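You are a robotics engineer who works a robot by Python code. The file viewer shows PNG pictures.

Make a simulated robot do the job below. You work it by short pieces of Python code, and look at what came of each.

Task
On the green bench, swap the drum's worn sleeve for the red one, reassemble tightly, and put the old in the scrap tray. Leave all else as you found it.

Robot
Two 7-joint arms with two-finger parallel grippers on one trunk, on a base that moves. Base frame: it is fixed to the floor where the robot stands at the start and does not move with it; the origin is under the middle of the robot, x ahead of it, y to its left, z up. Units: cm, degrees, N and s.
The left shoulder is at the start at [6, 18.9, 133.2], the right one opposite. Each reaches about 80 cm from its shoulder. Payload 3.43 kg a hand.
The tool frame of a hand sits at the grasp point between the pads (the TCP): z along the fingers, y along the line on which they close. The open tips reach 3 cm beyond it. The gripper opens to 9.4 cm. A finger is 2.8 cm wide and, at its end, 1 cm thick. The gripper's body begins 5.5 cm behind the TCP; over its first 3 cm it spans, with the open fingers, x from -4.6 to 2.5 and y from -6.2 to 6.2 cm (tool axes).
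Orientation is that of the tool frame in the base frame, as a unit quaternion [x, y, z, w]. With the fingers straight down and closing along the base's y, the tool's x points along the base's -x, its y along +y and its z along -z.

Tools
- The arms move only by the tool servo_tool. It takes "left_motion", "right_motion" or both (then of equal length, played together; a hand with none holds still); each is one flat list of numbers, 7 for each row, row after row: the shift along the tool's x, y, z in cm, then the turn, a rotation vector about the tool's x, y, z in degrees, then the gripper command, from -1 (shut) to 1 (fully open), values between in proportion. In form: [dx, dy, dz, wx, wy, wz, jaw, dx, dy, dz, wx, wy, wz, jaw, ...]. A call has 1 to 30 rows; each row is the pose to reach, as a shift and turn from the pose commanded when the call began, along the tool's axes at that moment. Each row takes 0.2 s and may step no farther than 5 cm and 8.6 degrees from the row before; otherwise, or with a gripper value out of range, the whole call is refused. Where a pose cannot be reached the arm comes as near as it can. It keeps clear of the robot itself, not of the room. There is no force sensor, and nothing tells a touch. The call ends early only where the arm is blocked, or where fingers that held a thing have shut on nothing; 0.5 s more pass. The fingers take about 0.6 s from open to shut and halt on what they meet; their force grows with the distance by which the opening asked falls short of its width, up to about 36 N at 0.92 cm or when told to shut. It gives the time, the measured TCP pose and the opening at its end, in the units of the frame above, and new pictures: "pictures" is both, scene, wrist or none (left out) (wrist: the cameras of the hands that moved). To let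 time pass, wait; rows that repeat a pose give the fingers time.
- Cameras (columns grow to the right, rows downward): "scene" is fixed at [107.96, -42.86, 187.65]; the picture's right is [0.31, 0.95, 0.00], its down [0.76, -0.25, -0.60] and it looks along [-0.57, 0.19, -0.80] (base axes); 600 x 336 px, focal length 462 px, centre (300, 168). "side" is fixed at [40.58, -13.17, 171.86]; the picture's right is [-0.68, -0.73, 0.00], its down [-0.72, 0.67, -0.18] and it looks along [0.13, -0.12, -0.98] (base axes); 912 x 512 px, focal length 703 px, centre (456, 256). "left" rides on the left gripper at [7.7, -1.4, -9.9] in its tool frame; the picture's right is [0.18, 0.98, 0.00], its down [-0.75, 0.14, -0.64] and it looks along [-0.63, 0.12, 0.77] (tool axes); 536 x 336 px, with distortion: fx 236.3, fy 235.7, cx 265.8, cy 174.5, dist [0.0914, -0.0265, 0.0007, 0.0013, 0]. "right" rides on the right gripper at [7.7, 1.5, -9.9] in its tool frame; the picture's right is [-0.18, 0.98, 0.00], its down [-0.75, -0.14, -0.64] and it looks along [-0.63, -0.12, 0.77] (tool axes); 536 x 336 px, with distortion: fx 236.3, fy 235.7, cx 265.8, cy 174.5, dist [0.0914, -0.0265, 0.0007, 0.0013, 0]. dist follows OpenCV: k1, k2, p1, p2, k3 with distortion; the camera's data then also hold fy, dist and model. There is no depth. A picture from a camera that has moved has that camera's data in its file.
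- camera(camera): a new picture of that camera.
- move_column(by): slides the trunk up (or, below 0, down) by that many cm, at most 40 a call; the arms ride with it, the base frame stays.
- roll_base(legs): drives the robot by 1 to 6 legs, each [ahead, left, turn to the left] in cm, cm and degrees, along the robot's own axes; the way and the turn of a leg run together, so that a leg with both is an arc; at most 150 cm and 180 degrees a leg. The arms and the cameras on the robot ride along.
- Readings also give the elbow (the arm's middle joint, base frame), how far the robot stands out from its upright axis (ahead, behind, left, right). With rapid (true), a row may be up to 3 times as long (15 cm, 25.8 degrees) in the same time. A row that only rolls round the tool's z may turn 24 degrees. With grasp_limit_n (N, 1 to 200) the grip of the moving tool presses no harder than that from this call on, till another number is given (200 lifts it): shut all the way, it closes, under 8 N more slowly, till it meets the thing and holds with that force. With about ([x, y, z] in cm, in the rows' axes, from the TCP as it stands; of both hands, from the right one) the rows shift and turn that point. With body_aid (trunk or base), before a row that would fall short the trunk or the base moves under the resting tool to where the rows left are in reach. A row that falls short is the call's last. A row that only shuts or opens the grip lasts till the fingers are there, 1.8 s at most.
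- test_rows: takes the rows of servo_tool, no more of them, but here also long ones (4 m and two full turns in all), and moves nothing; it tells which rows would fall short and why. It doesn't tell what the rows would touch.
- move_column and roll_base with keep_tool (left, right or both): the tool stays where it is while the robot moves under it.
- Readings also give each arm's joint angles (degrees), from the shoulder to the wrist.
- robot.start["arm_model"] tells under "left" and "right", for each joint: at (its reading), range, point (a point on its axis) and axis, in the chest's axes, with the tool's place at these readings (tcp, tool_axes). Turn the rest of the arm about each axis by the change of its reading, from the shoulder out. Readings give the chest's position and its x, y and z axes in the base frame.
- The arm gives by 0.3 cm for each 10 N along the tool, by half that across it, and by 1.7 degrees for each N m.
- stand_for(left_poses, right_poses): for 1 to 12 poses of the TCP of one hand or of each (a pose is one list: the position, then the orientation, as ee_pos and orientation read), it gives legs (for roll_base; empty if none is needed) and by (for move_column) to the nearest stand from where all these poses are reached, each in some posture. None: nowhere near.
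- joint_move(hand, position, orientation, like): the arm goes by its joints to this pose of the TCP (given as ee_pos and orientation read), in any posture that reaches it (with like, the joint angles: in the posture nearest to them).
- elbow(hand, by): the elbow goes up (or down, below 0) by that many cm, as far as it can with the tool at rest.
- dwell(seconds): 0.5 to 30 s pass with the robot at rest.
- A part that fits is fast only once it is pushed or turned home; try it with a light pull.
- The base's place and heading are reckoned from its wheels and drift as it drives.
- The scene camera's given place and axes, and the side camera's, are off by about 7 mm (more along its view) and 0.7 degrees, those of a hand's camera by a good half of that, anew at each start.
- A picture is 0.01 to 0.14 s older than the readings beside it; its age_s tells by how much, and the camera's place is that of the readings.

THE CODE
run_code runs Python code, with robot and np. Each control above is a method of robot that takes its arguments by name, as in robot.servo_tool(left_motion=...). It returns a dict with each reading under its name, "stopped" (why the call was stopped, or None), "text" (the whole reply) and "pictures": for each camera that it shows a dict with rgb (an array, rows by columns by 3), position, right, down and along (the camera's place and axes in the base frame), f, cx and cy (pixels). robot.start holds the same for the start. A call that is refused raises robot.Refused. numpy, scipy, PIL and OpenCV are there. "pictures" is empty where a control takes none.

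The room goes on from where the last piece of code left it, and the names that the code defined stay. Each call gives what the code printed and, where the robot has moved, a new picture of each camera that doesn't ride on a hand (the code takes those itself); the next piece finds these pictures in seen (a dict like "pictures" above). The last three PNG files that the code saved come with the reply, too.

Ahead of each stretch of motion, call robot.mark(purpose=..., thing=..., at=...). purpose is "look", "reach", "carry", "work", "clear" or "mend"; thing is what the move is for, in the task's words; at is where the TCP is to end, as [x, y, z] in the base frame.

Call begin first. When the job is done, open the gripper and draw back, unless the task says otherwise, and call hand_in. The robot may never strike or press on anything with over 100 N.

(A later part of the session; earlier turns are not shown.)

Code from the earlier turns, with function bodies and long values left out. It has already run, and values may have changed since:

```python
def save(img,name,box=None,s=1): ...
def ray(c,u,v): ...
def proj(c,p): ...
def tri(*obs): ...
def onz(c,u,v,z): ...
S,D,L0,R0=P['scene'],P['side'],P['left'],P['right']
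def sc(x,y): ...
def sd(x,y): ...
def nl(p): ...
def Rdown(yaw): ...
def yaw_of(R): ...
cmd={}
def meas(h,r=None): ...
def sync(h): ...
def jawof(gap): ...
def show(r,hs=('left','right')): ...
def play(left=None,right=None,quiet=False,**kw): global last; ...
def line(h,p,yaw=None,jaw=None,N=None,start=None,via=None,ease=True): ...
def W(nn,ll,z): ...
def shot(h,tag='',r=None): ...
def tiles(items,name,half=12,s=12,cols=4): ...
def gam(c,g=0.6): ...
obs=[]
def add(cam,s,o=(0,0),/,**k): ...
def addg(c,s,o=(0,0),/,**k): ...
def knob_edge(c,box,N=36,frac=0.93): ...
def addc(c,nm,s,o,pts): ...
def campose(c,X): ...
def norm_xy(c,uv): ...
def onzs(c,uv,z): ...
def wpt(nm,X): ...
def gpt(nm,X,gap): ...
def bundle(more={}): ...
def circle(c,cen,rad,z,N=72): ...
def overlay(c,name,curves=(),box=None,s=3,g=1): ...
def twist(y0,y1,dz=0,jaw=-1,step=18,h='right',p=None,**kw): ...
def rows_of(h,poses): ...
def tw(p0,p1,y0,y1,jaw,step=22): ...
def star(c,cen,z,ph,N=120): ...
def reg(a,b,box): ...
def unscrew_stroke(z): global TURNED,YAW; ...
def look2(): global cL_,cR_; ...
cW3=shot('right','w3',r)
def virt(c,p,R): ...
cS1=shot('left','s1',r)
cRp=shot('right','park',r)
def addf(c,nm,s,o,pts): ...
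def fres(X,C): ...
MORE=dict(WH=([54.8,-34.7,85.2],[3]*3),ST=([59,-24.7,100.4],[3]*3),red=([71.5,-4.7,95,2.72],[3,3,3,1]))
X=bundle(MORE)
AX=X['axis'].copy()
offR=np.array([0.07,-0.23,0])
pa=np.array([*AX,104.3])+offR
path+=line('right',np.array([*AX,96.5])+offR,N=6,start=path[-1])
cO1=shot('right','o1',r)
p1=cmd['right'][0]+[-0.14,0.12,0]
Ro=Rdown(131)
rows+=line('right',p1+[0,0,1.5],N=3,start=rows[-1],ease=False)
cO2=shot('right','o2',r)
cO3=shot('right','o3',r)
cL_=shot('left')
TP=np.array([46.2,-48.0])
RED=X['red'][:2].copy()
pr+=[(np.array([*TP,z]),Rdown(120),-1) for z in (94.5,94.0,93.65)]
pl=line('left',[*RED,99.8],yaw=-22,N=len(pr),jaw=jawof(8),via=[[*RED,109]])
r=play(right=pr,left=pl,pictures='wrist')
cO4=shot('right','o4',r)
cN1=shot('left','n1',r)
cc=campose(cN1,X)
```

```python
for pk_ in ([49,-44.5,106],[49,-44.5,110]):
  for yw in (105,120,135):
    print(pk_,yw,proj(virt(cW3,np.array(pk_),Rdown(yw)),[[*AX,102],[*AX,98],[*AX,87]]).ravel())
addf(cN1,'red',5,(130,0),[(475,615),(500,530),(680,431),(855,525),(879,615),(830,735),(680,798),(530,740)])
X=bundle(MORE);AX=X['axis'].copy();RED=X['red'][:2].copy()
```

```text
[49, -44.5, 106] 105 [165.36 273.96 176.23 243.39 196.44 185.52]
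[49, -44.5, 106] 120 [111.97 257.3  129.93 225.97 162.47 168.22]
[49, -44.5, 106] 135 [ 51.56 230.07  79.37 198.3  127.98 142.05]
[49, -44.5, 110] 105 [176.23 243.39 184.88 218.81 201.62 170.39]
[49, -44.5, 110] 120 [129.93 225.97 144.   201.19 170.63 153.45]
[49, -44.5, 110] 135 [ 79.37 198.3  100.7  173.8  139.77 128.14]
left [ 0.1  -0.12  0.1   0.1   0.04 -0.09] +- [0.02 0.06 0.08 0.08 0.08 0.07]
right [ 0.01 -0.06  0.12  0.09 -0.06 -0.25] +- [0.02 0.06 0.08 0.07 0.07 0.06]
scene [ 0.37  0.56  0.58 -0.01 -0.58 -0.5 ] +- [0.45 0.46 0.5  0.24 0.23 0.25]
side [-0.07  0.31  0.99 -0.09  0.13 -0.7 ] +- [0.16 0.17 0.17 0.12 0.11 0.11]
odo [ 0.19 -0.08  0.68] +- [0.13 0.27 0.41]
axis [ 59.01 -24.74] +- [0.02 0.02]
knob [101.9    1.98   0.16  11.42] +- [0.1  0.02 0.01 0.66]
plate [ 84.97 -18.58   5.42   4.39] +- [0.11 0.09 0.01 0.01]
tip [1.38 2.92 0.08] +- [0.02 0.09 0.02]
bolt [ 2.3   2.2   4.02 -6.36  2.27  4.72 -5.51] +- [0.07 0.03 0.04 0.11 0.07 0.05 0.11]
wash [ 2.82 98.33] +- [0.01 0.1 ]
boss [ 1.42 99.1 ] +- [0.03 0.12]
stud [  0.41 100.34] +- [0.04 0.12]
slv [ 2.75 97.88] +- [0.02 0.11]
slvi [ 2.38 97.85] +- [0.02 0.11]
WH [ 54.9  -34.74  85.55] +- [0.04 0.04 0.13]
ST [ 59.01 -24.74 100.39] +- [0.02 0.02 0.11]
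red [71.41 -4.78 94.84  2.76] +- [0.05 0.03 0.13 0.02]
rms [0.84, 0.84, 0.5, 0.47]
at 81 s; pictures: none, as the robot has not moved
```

```python
robot.mark(purpose='clear',thing="the worn sleeve (left hand goes down to the red sleeve)",at=[49,-44.5,109])
p0=cmd['right'][0]
pr=[(p0+[0,0,.1],Rdown(120),jawof(6.6)),(p0+[0,0,.1],Rdown(120),jawof(7.8))]
r=play(right=pr,quiet=True)
pr=line('right',[49,-44.5,109],yaw=137,N=9,via=[p0+[0,0,11],p0+[0,0,14]])
pl=line('left',[RED[0]+0.02,RED[1]+0.15,93.3],N=9,jaw=jawof(7))
r=play(right=pr,left=pl,pictures='wrist');cO5=shot('right','o5',r);cN2=shot('left','n2',r)
save(cO5['rgb'],'a.png',None,2)
cc=campose(cN2,X);overlay(cN2,'b.png',[circle(cc,RED,2.75,94.84),circle(cc,RED,2.75,84.15)],(130,0,400,260),4)
```

```text
t 84.0 stopped None
  left [71.47 -4.7  93.13] yaw -22.3 gap 6.97 err [ 0.04 -0.07 -0.17] [ 0.11 -0.02 -0.26] q [10.6, 61.3, 26.3, 73.3, -0.3, 18.9, -13.7]
  right [ 48.9  -44.4  108.96] yaw 136.7 gap 7.85 err [-0.1   0.1  -0.04] [-0.   -0.   -0.33] q [-1.1, 18.7, 39.8, 102.0, -0.2, 19.5, -154.3]
at 84 s; pictures: scene, side, a.png, b.png
```

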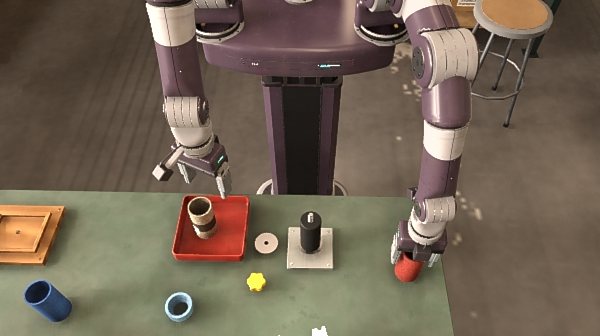

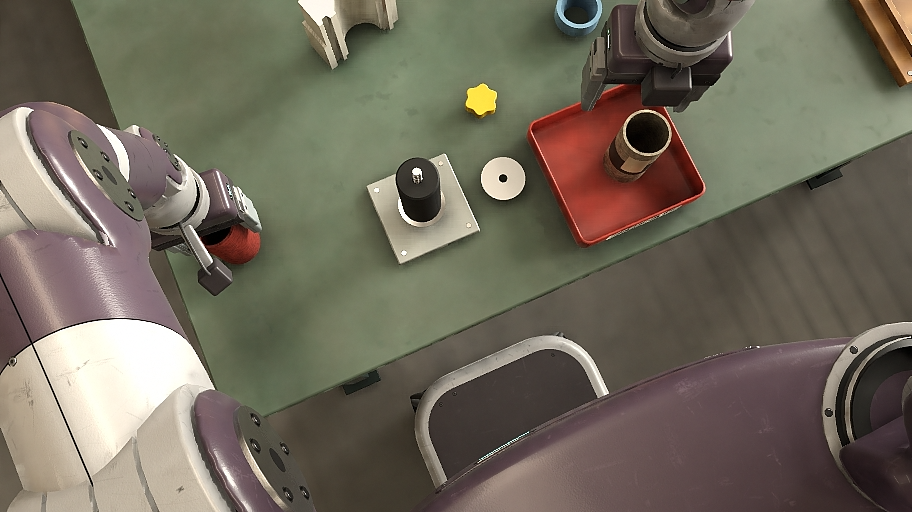

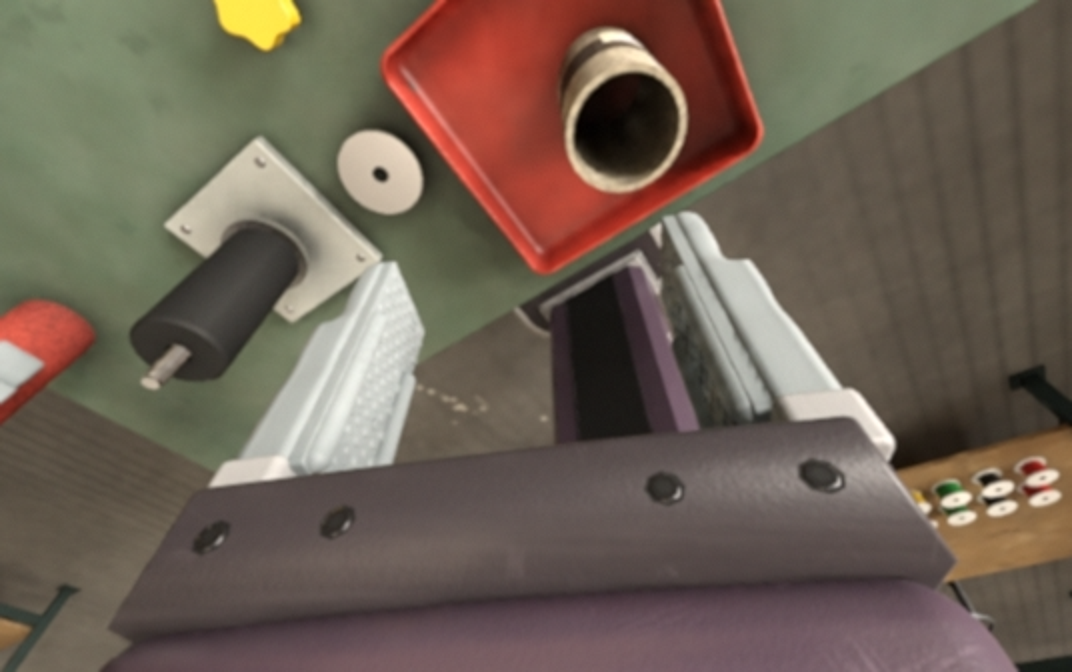

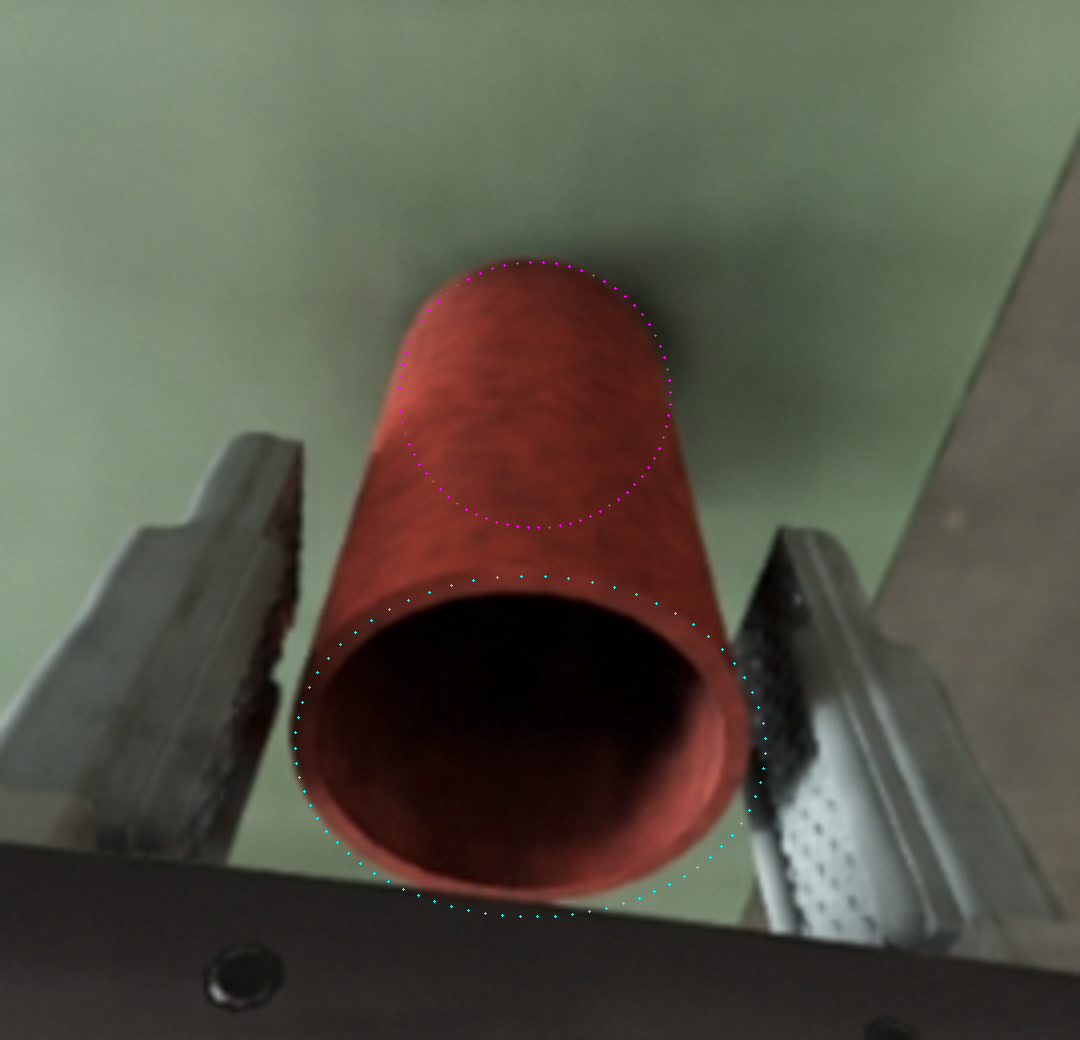

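```python
robot.mark(purpose='carry',thing="the red sleeve (onto the drum)",at=[float(AX[0]),float(AX[1]),96.2])
p1=cmd['left'][0]+[-0.08,-0.15,0];Rn=Rdown(-22)
r=play(left=[(p1,Rn,jawof(6.3)),(p1,Rn,-1)],grasp_limit_n=25,pictures='wrist');cN3=shot('left','n3',r)
if not r['stopped'] and 5.2<r['left_finger_gap']<5.6:
    path=line('left',[*AX,110.8],N=19,via=[[p1[0],p1[1],110],[p1[0]-2,p1[1]-3,115],[*AX,114]])
    path+=[(np.array([*AX,z]),Rn,-1) for z in (109.6,108.7,108.1)]
    print([(round(np.linalg.norm(p[:2]-AX),1),round(p[2]-9.1,1)) for p,_,_ in path])
    r=play(left=path,pictures='wrist')
cN4=shot('left','n4',r);cR_=shot('right');cRN4=cR_
zb=meas('left')[0][2]-9.0
cc=campose(cN4,X);overlay(cN4,'a.png',[circle(cc,AX,2.75,zb+10.7),circle(cc,AX,2.75,zb),circle(cc,AX,2.35,87.2),proj(cc,[wpt(k,X) for k in('a','b','c','d','sa','sb','sc','sd')])],(150,0,390,240),5,g=.7)
cc=campose(cR_,X);overlay(cR_,'b.png',[circle(cc,AX,2.35,97.7),circle(cc,AX,2.75,zb),circle(cc,AX,2.35,87.2),proj(cc,[wpt(k,X) for k in('a','b','c','d','sa','sb','sc','sd')])],(0,60,200,260),6,g=.7)
```

```text
t 85.8 stopped None
  left [71.36 -4.91 93.2 ] yaw -22.3 gap 5.45 err [ 0.01 -0.13 -0.1 ] [-0.04 -0.23 -0.26] q [10.3, 61.1, 26.5, 73.6, 0.1, 18.5, -13.8]
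[(np.float64(23.4), np.float64(86.2)), (np.float64(23.4), np.float64(88.4)), (np.float64(23.1), np.float64(90.9)), (np.float64(22.7), np.float64(93.3)), (np.float64(22.0), np.float64(95.6)), (np.float64(21.0), np.float64(97.8)), (np.float64(19.7), np.float64(99.6)), (np.float64(18.0), np.float64(101.1)), (np.float64(15.9), np.float64(102.3)), (np.float64(13.6), np.float64(103.2)), (np.float64(11.1), np.float64(103.7)), (np.float64(8.7), np.float64(103.9)), (np.float64(6.3), np.float64(103.9)), (np.float64(4.3), np.float64(103.7)), (np.float64(2.6), np.float64(103.4)), (np.float64(1.3), np.float64(103.0)), (np.float64(0.5), np.float64(102.5)), (np.float64(0.1), np.float64(102.1)), (np.float64(0.0), np.float64(101.7)), (np.float64(0.0), np.float64(100.5)), (np.float64(0.0), np.float64(99.6)), (np.float64(0.0), np.float64(99.0))]
t 90.7 stopped None
  left [ 58.84 -25.07 108.01] yaw -22.3 gap 5.45 err [-0.17 -0.33 -0.09] [ 0.11 -0.02 -0.26] q [-23.3, 33.4, 27.5, 93.4, -0.3, 25.8, 20.3]
at 91 s; pictures: scene, side, a.png, b.png
```

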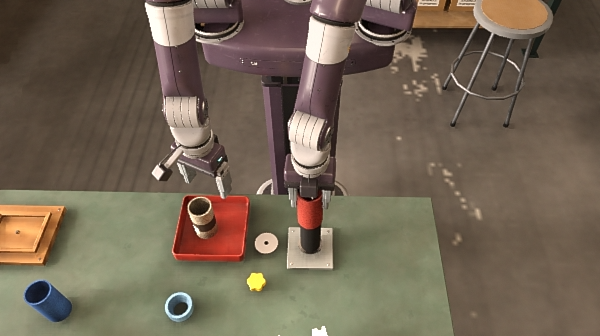

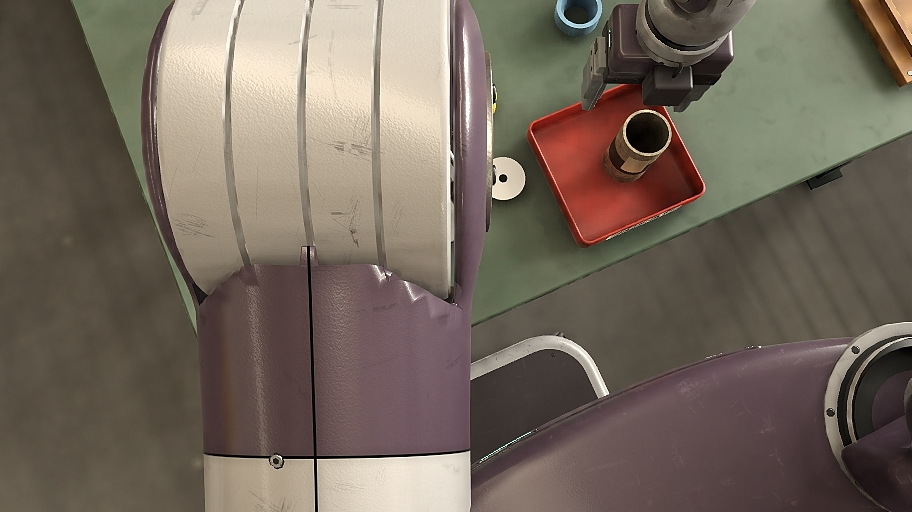

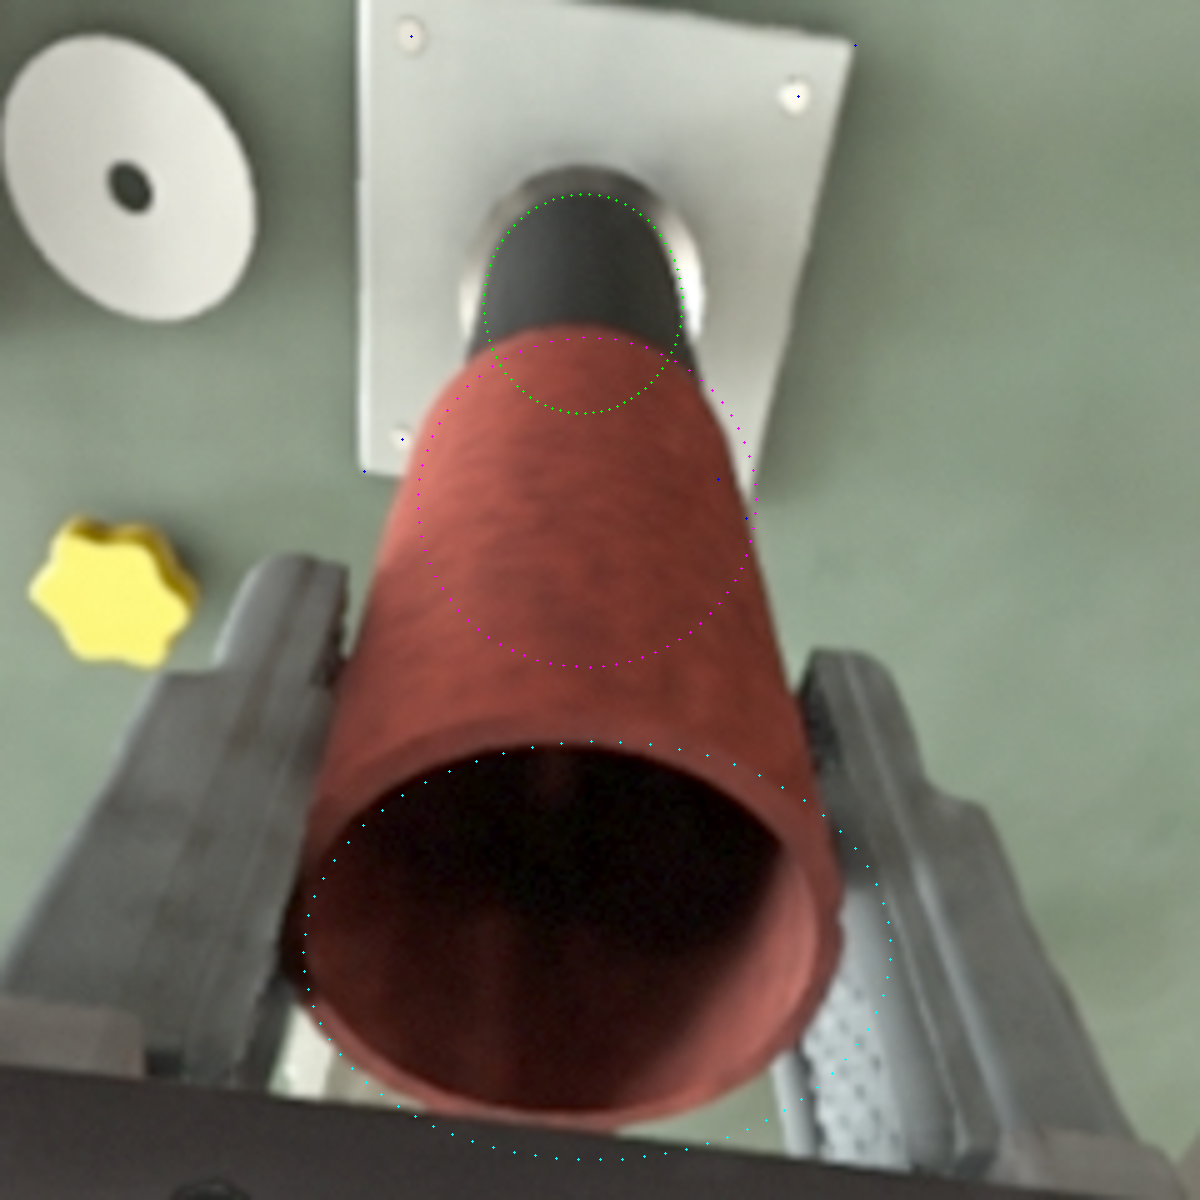

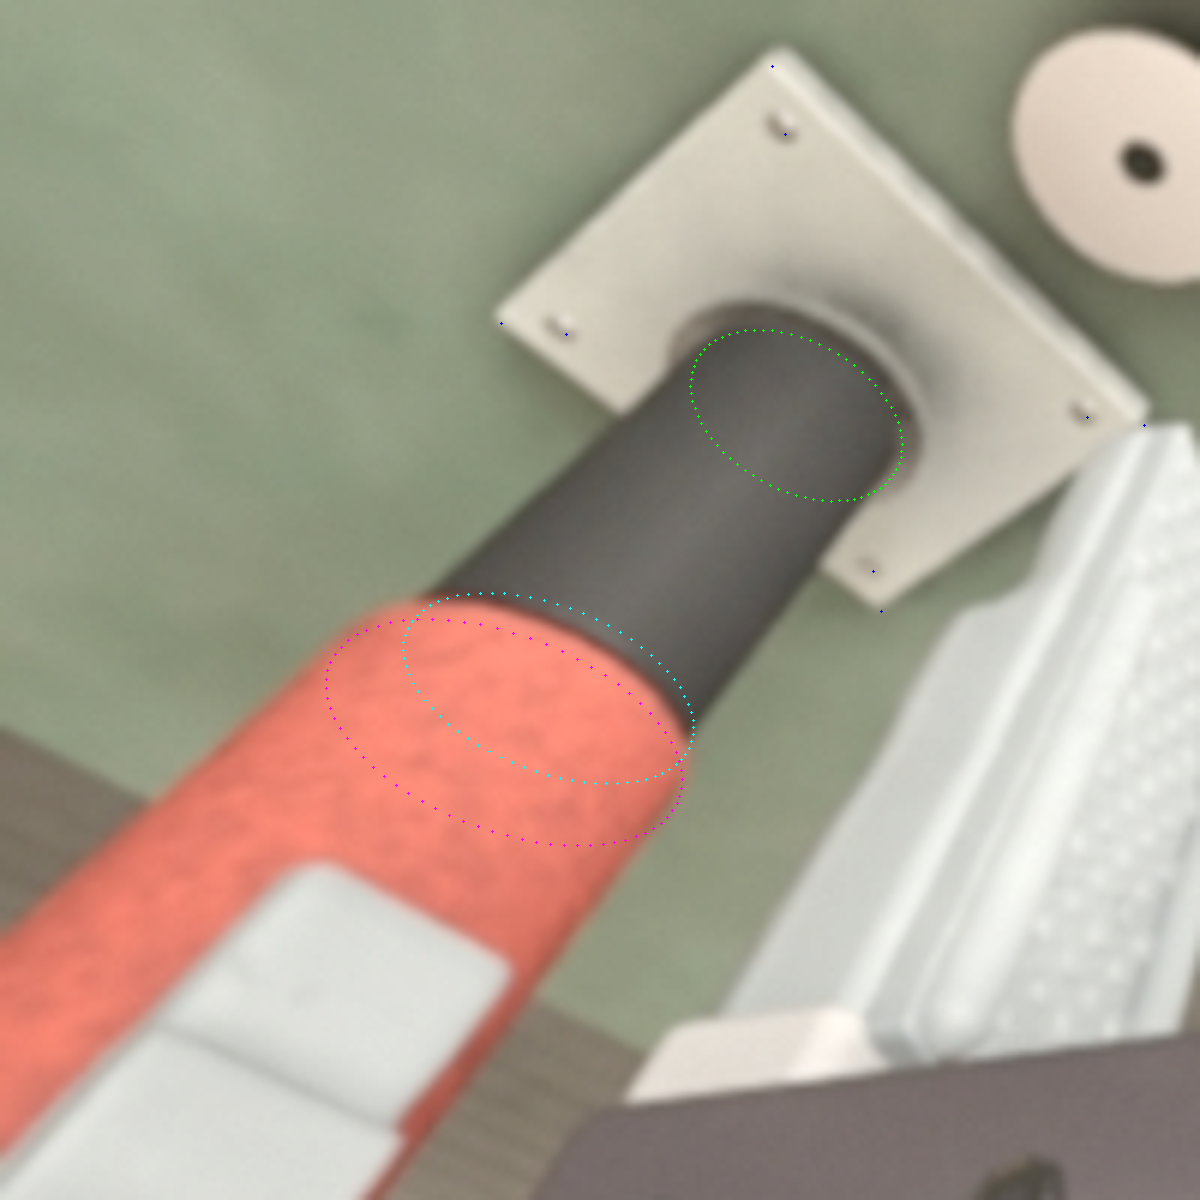

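```python
p1=cmd['left'][0]+[0.21,0.31,-0.6]
r=play(left=line('left',p1,N=2,ease=False),pictures='wrist')
cN5=shot('left','n5',r);cRN5=shot('right')
zb=meas('left')[0][2]-9.05
PL=('a','b','c','d','sa','sb','sc','sd')
cc=campose(cN5,X);overlay(cN5,'a.png',[circle(cc,AX,2.75,zb+10.7),circle(cc,AX,2.75,zb),circle(cc,AX,2.35,87.2),proj(cc,[wpt(k,X) for k in PL])],(190,0,350,140),8,g=.7)
cc=campose(cRN5,X);overlay(cRN5,'b.png',[circle(cc,AX,2.35,97.7),circle(cc,AX,2.75,zb),circle(cc,AX,2.35,87.2),proj(cc,[wpt(k,X) for k in PL])],(0,60,200,260),6,g=.7)
```

```text
t 92.0 stopped None
  left [ 59.27 -24.62 107.36] yaw -22.3 gap 5.45 err [ 0.05 -0.19 -0.14] [ 0.11 -0.02 -0.26] q [-22.6, 34.1, 27.9, 93.1, -0.3, 24.9, 19.5]
at 92 s; pictures: scene, side, a.png, b.png
```

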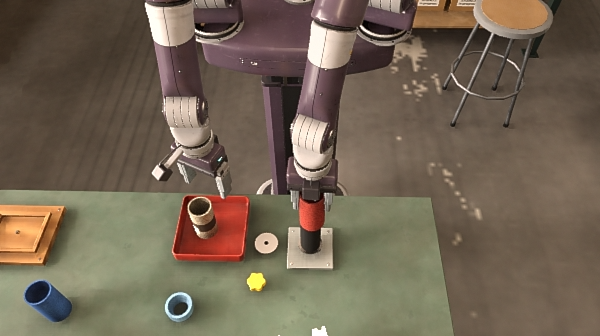

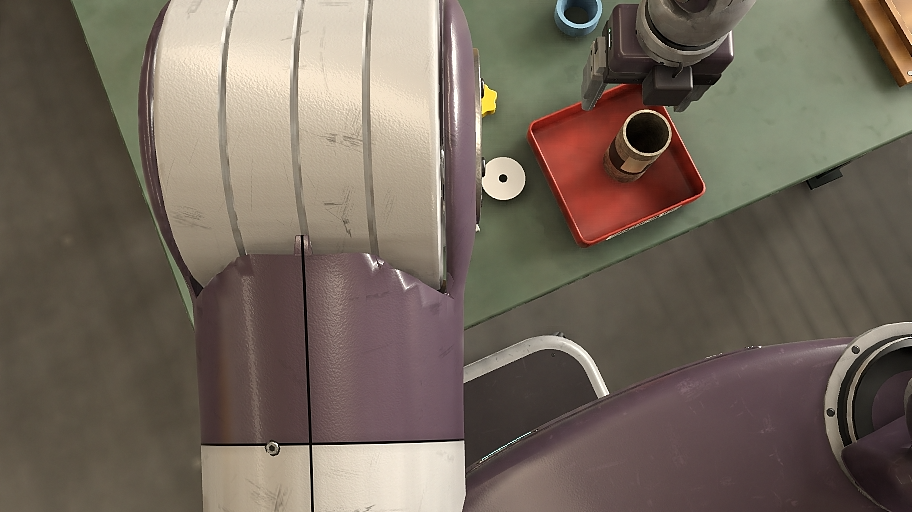

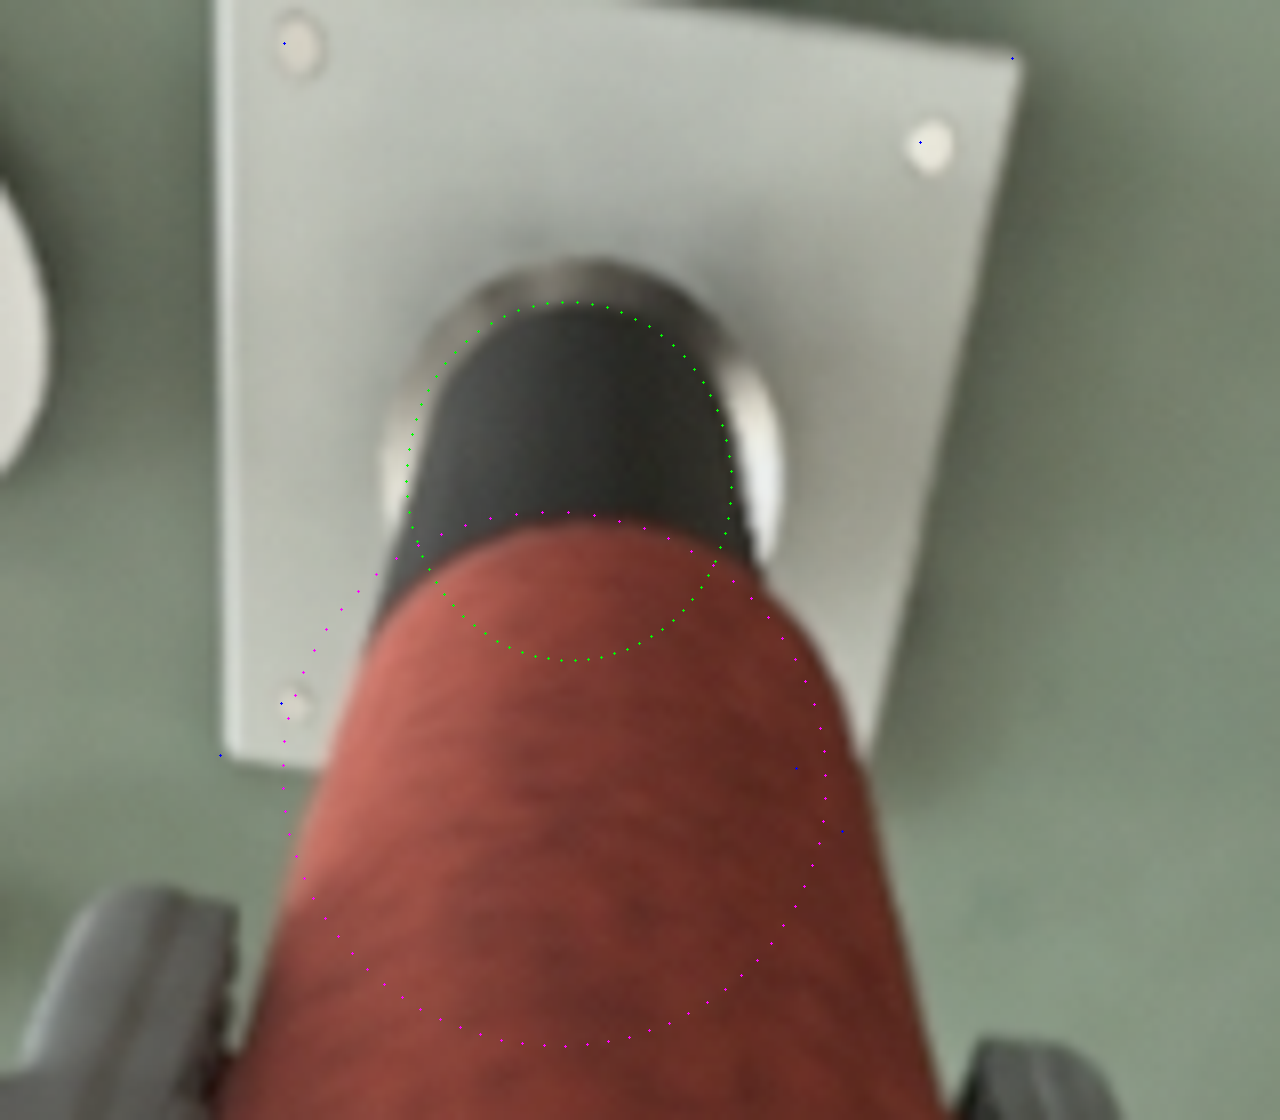

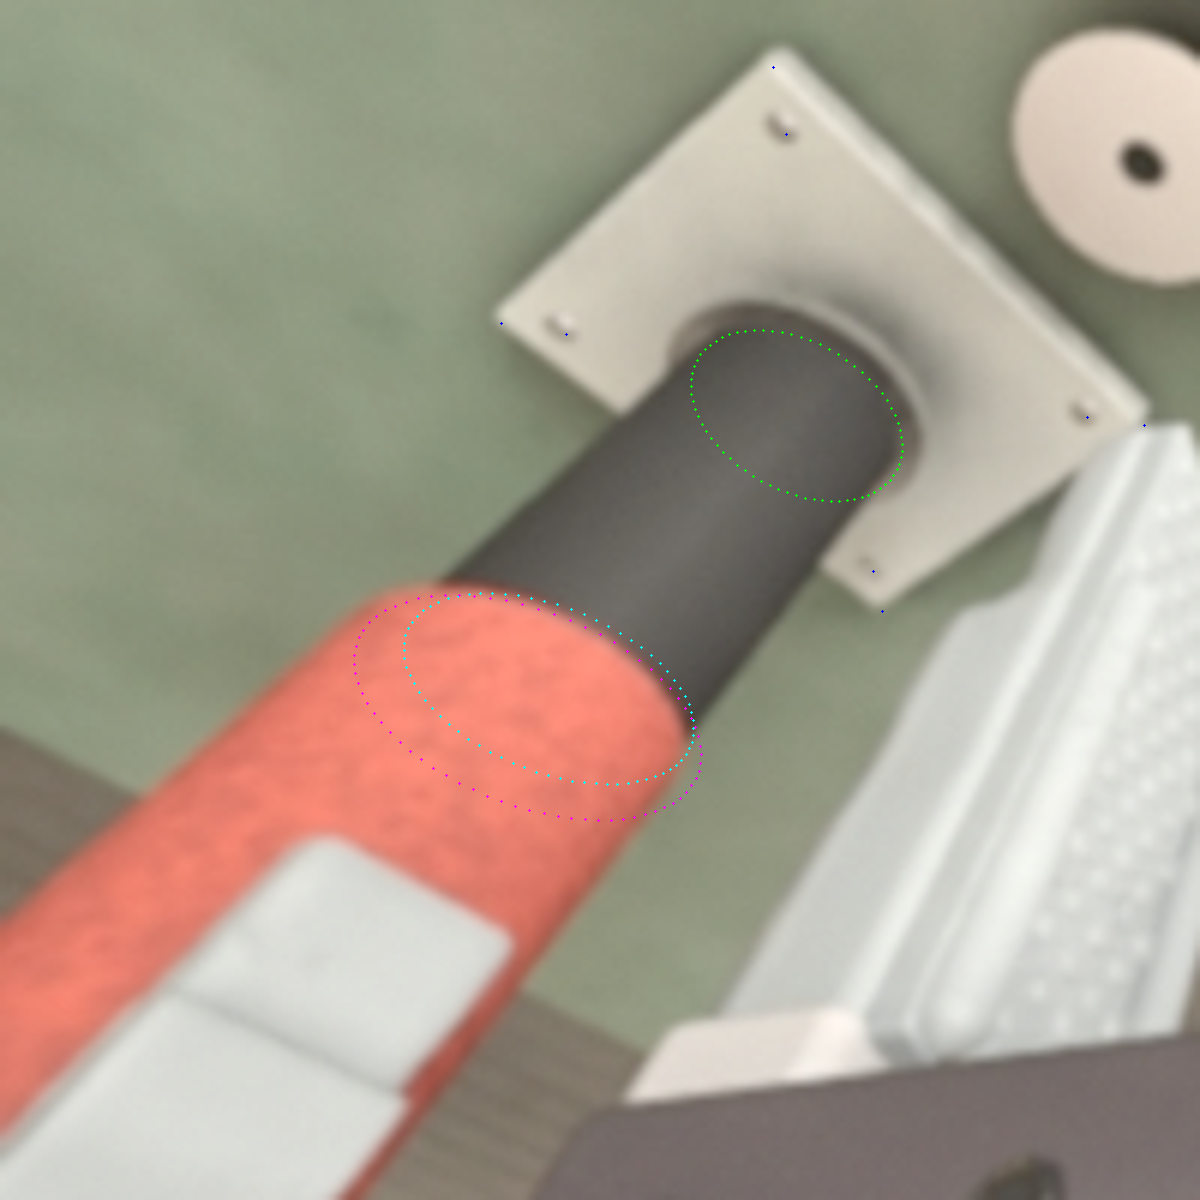

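```python
from scipy.ndimage import map_coordinates, gaussian_filter1d
def edge(c,uv,nrm,w=5):
    im=(np.asarray(c['rgb'])/255.)**1.0;s=np.arange(-w,w+.01,.1)
    q=np.array(uv)[None]+s[:,None]*np.array(nrm)[None]
    pr_=np.stack([map_coordinates(im[...,k],[q[:,1]-.5,q[:,0]-.5],order=1,mode='nearest') for k in range(3)],1)
    g=np.linalg.norm(gaussian_filter1d(pr_,7,axis=0,order=1,mode='nearest'),axis=1);i=np.argmax(g)
    return q[i],g[i]
def silh(c,cc,cen,rad,zs,w=5):
    """for each z: sideways offset of an upright cylinder's middle from cen, and its radius"""
    o=cc['position'][:2];d=np.array(cen[:2])-o;L=np.linalg.norm(d);u=d/L;v=np.array([-u[1],u[0]]);al=np.arcsin(rad/L);out=[]
    for z in zs:
        an=[]
        for sgn in (1,-1):
            tp=np.array(cen[:2])+rad*(sgn*v*np.cos(al)-u*np.sin(al))
            a,b=proj(cc,[[*tp,z],[*tp,z+.3]]);tg=(b-a)/np.linalg.norm(b-a)
            q,g=edge(c,a,[-tg[1],tg[0]],w);dd=ray(cc,*q)[1][:2];an.append(np.arctan2(dd@v,dd@u))
        out.append((z,L*np.sin((an[0]+an[1])/2),L*np.sin((an[0]-an[1])/2)))
    return v,np.array(out)
for c in (cN5,cRN5):
    cc=campose(c,X)
    v,a=silh(c,cc,AX,2.35,np.arange(90,96.1,1));print('dir',v,'\ndrum',a.T)
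    v,a=silh(c,cc,AX+[.2,.1],2.75,np.arange(99,104.1,1));print('sleeve',a.T)
cS=dict(seen['scene'],h='scene');cc=campose(cS,X)
v,a=silh(cS,cc,AX,2.35,np.arange(90,96.1,1),3);print('dir',v,'\ndrum',a.T)
v,a=silh(cS,cc,AX+[.2,.1],2.75,np.arange(99,103.1,1),3);print('sleeve',a.T)
```

```text
dir [0.26 0.97] 
drum [[90.   91.   92.   93.   94.   95.   96.  ]
 [ 0.16  0.14  0.15  0.17  0.23  0.28  0.24]
 [ 2.34  2.34  2.32  2.36  2.41  2.49  2.49]]
sleeve [[ 99.   100.   101.   102.   103.   104.  ]
 [  0.26   0.25   0.23   0.22   0.09   0.22]
 [  2.71   2.75   2.75   2.74   2.87   2.74]]
dir [-0.98  0.2 ] 
drum [[90.   91.   92.   93.   94.   95.   96.  ]
 [-0.16 -0.17 -0.15 -0.14 -0.14 -0.14 -0.15]
 [ 2.36  2.37  2.37  2.37  2.37  2.38  2.38]]
sleeve [[ 99.   100.   101.   102.   103.   104.  ]
 [ -0.1   -0.1   -0.09  -0.08  -0.07  -0.22]
 [  2.72   2.72   2.73   2.73   2.72   2.59]]
dir [-0.34 -0.94] 
drum [[90.   91.   92.   93.   94.   95.   96.  ]
 [-0.04  0.03  0.02  0.03  0.03 -0.18 -0.19]
 [ 2.37  2.37  2.38  2.35  2.35  2.17  2.54]]
sleeve [[ 99.   100.   101.   102.   103.  ]
 [ -0.1   -0.05  -0.02   0.     0.04]
 [  2.76   2.76   2.79   2.77   2.65]]
at 92 s; pictures: none, as the robot has not moved
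```

```python
def sleeve_off(cs):
    A=[];b=[]
    for c in cs:
        cc=campose(c,X);v,a=silh(c,cc,AX,2.36,np.arange(90,93.1,.5));v2,a2=silh(c,cc,AX,2.74,np.arange(99,101.6,.5))
        A.append(v);b.append(np.median(a2[:,1])-np.median(a[:,1]));print(np.median(a[:,1:],0),np.median(a2[:,1:],0))
    return np.linalg.solve(np.array(A),np.array(b))
print(sleeve_off((cN5,cRN5)))
p1=cmd['left'][0]+[-0.14,-0.17,-0.3]
r=play(left=line('left',p1,N=1),pictures='wrist')
cN6=shot('left','n6',r);cRN6=shot('right');d=sleeve_off((cN6,cRN6));print('off',d)
save(np.hstack([gam(cN6)['rgb'][0:160,190:350],gam(cRN6)['rgb'][80:240,20:180]]),'a.png',None,4.5)
```

```text
[0.15 2.34] [0.31 2.74]
[-0.15  2.37] [-0.27  2.71]
[0.14 0.13]
t 92.5 stopped None
  left [ 59.   -24.77 107.11] yaw -22.1 gap 5.45 err [-0.08 -0.17 -0.09] [ 0.09 -0.13 -0.15] q [-23.0, 34.6, 28.0, 92.8, -0.4, 24.6, 20.0]
[-0.23  2.32] [-0.17  2.7 ]
[-0.16  2.37] [-0.16  2.73]
off [0.01 0.05]
at 92 s; pictures: scene, side, a.png
```

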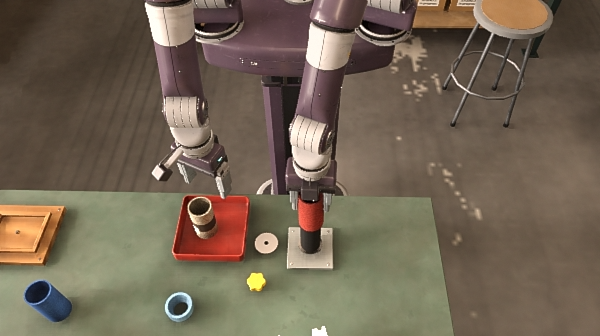

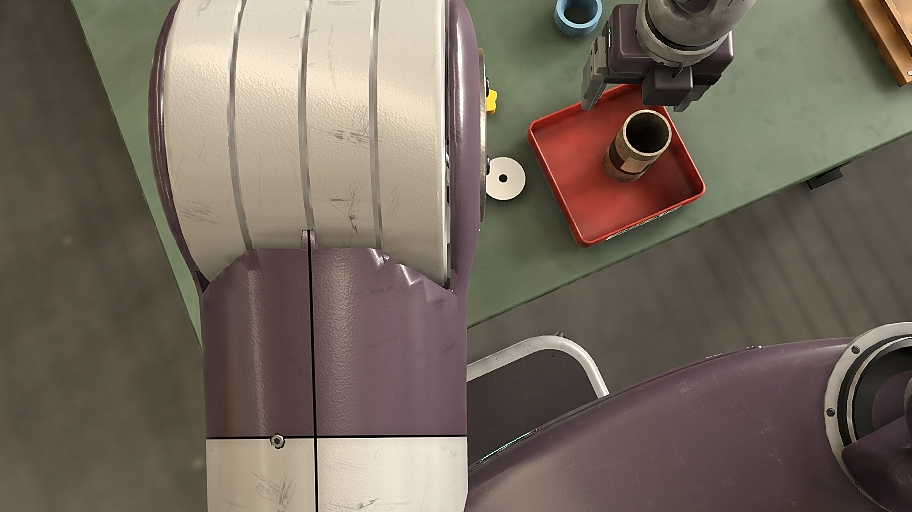

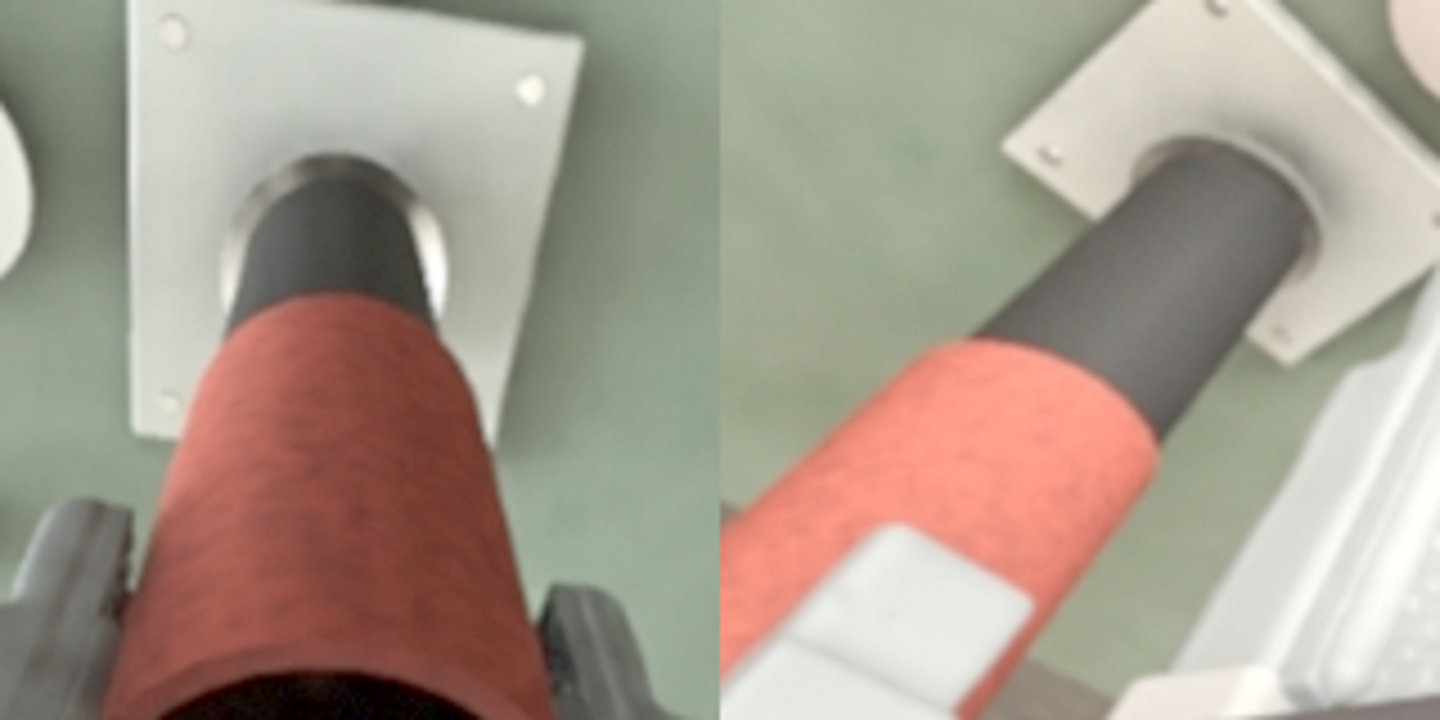

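```python
p1=cmd['left'][0].copy()
r=play(left=line('left',p1+[0,0,-1.2],N=4,ease=False));cN7=shot('left','n7')
sl=reg(cN6,cN7,(205,135,320,215));print('slip',sl)
if not r['stopped'] and meas('left')[0][2]-cmd['left'][0][2]<0.2 and abs(sl[0]).max()<1:
    r=play(left=line('left',[p1[0],p1[1],96.9],N=12)+[(np.array([p1[0],p1[1],z]),Rn,-1) for z in (96.5,96.2,96.0)])
cN8=shot('left','n8');cRN8=shot('right');print('slip',reg(cN6,cN8,(205,135,320,150)))
save(gam(cN8,.8)['rgb'],'a.png',(130,0,400,260),4)
cc=campose(cRN8,X);overlay(cRN8,'b.png',[circle(cc,AX,2.75,97.88),proj(cc,[wpt(k,X) for k in PL])],(0,60,200,260),5,g=.7)
```

```text
t 93.6 stopped None
  left [ 59.01 -24.8  105.85] yaw -22.1 gap 5.45 err [-0.07 -0.2  -0.15] [ 0.11 -0.02 -0.15] q [-23.0, 36.2, 28.6, 92.0, -0.3, 23.3, 19.9]
slip (array([-0.02,  0.08], dtype=float32), 0.998)
t 96.8 stopped None
  left [ 59.13 -24.67  96.13] yaw -22.1 gap 5.45 err [ 0.05 -0.07  0.13] [ 0.11 -0.02 -0.15] q [-22.9, 51.6, 31.1, 81.8, -0.3, 15.4, 19.8]
slip (array([-0.19,  0.07], dtype=float32), 0.908)
at 97 s; pictures: scene, side, a.png, b.png
```

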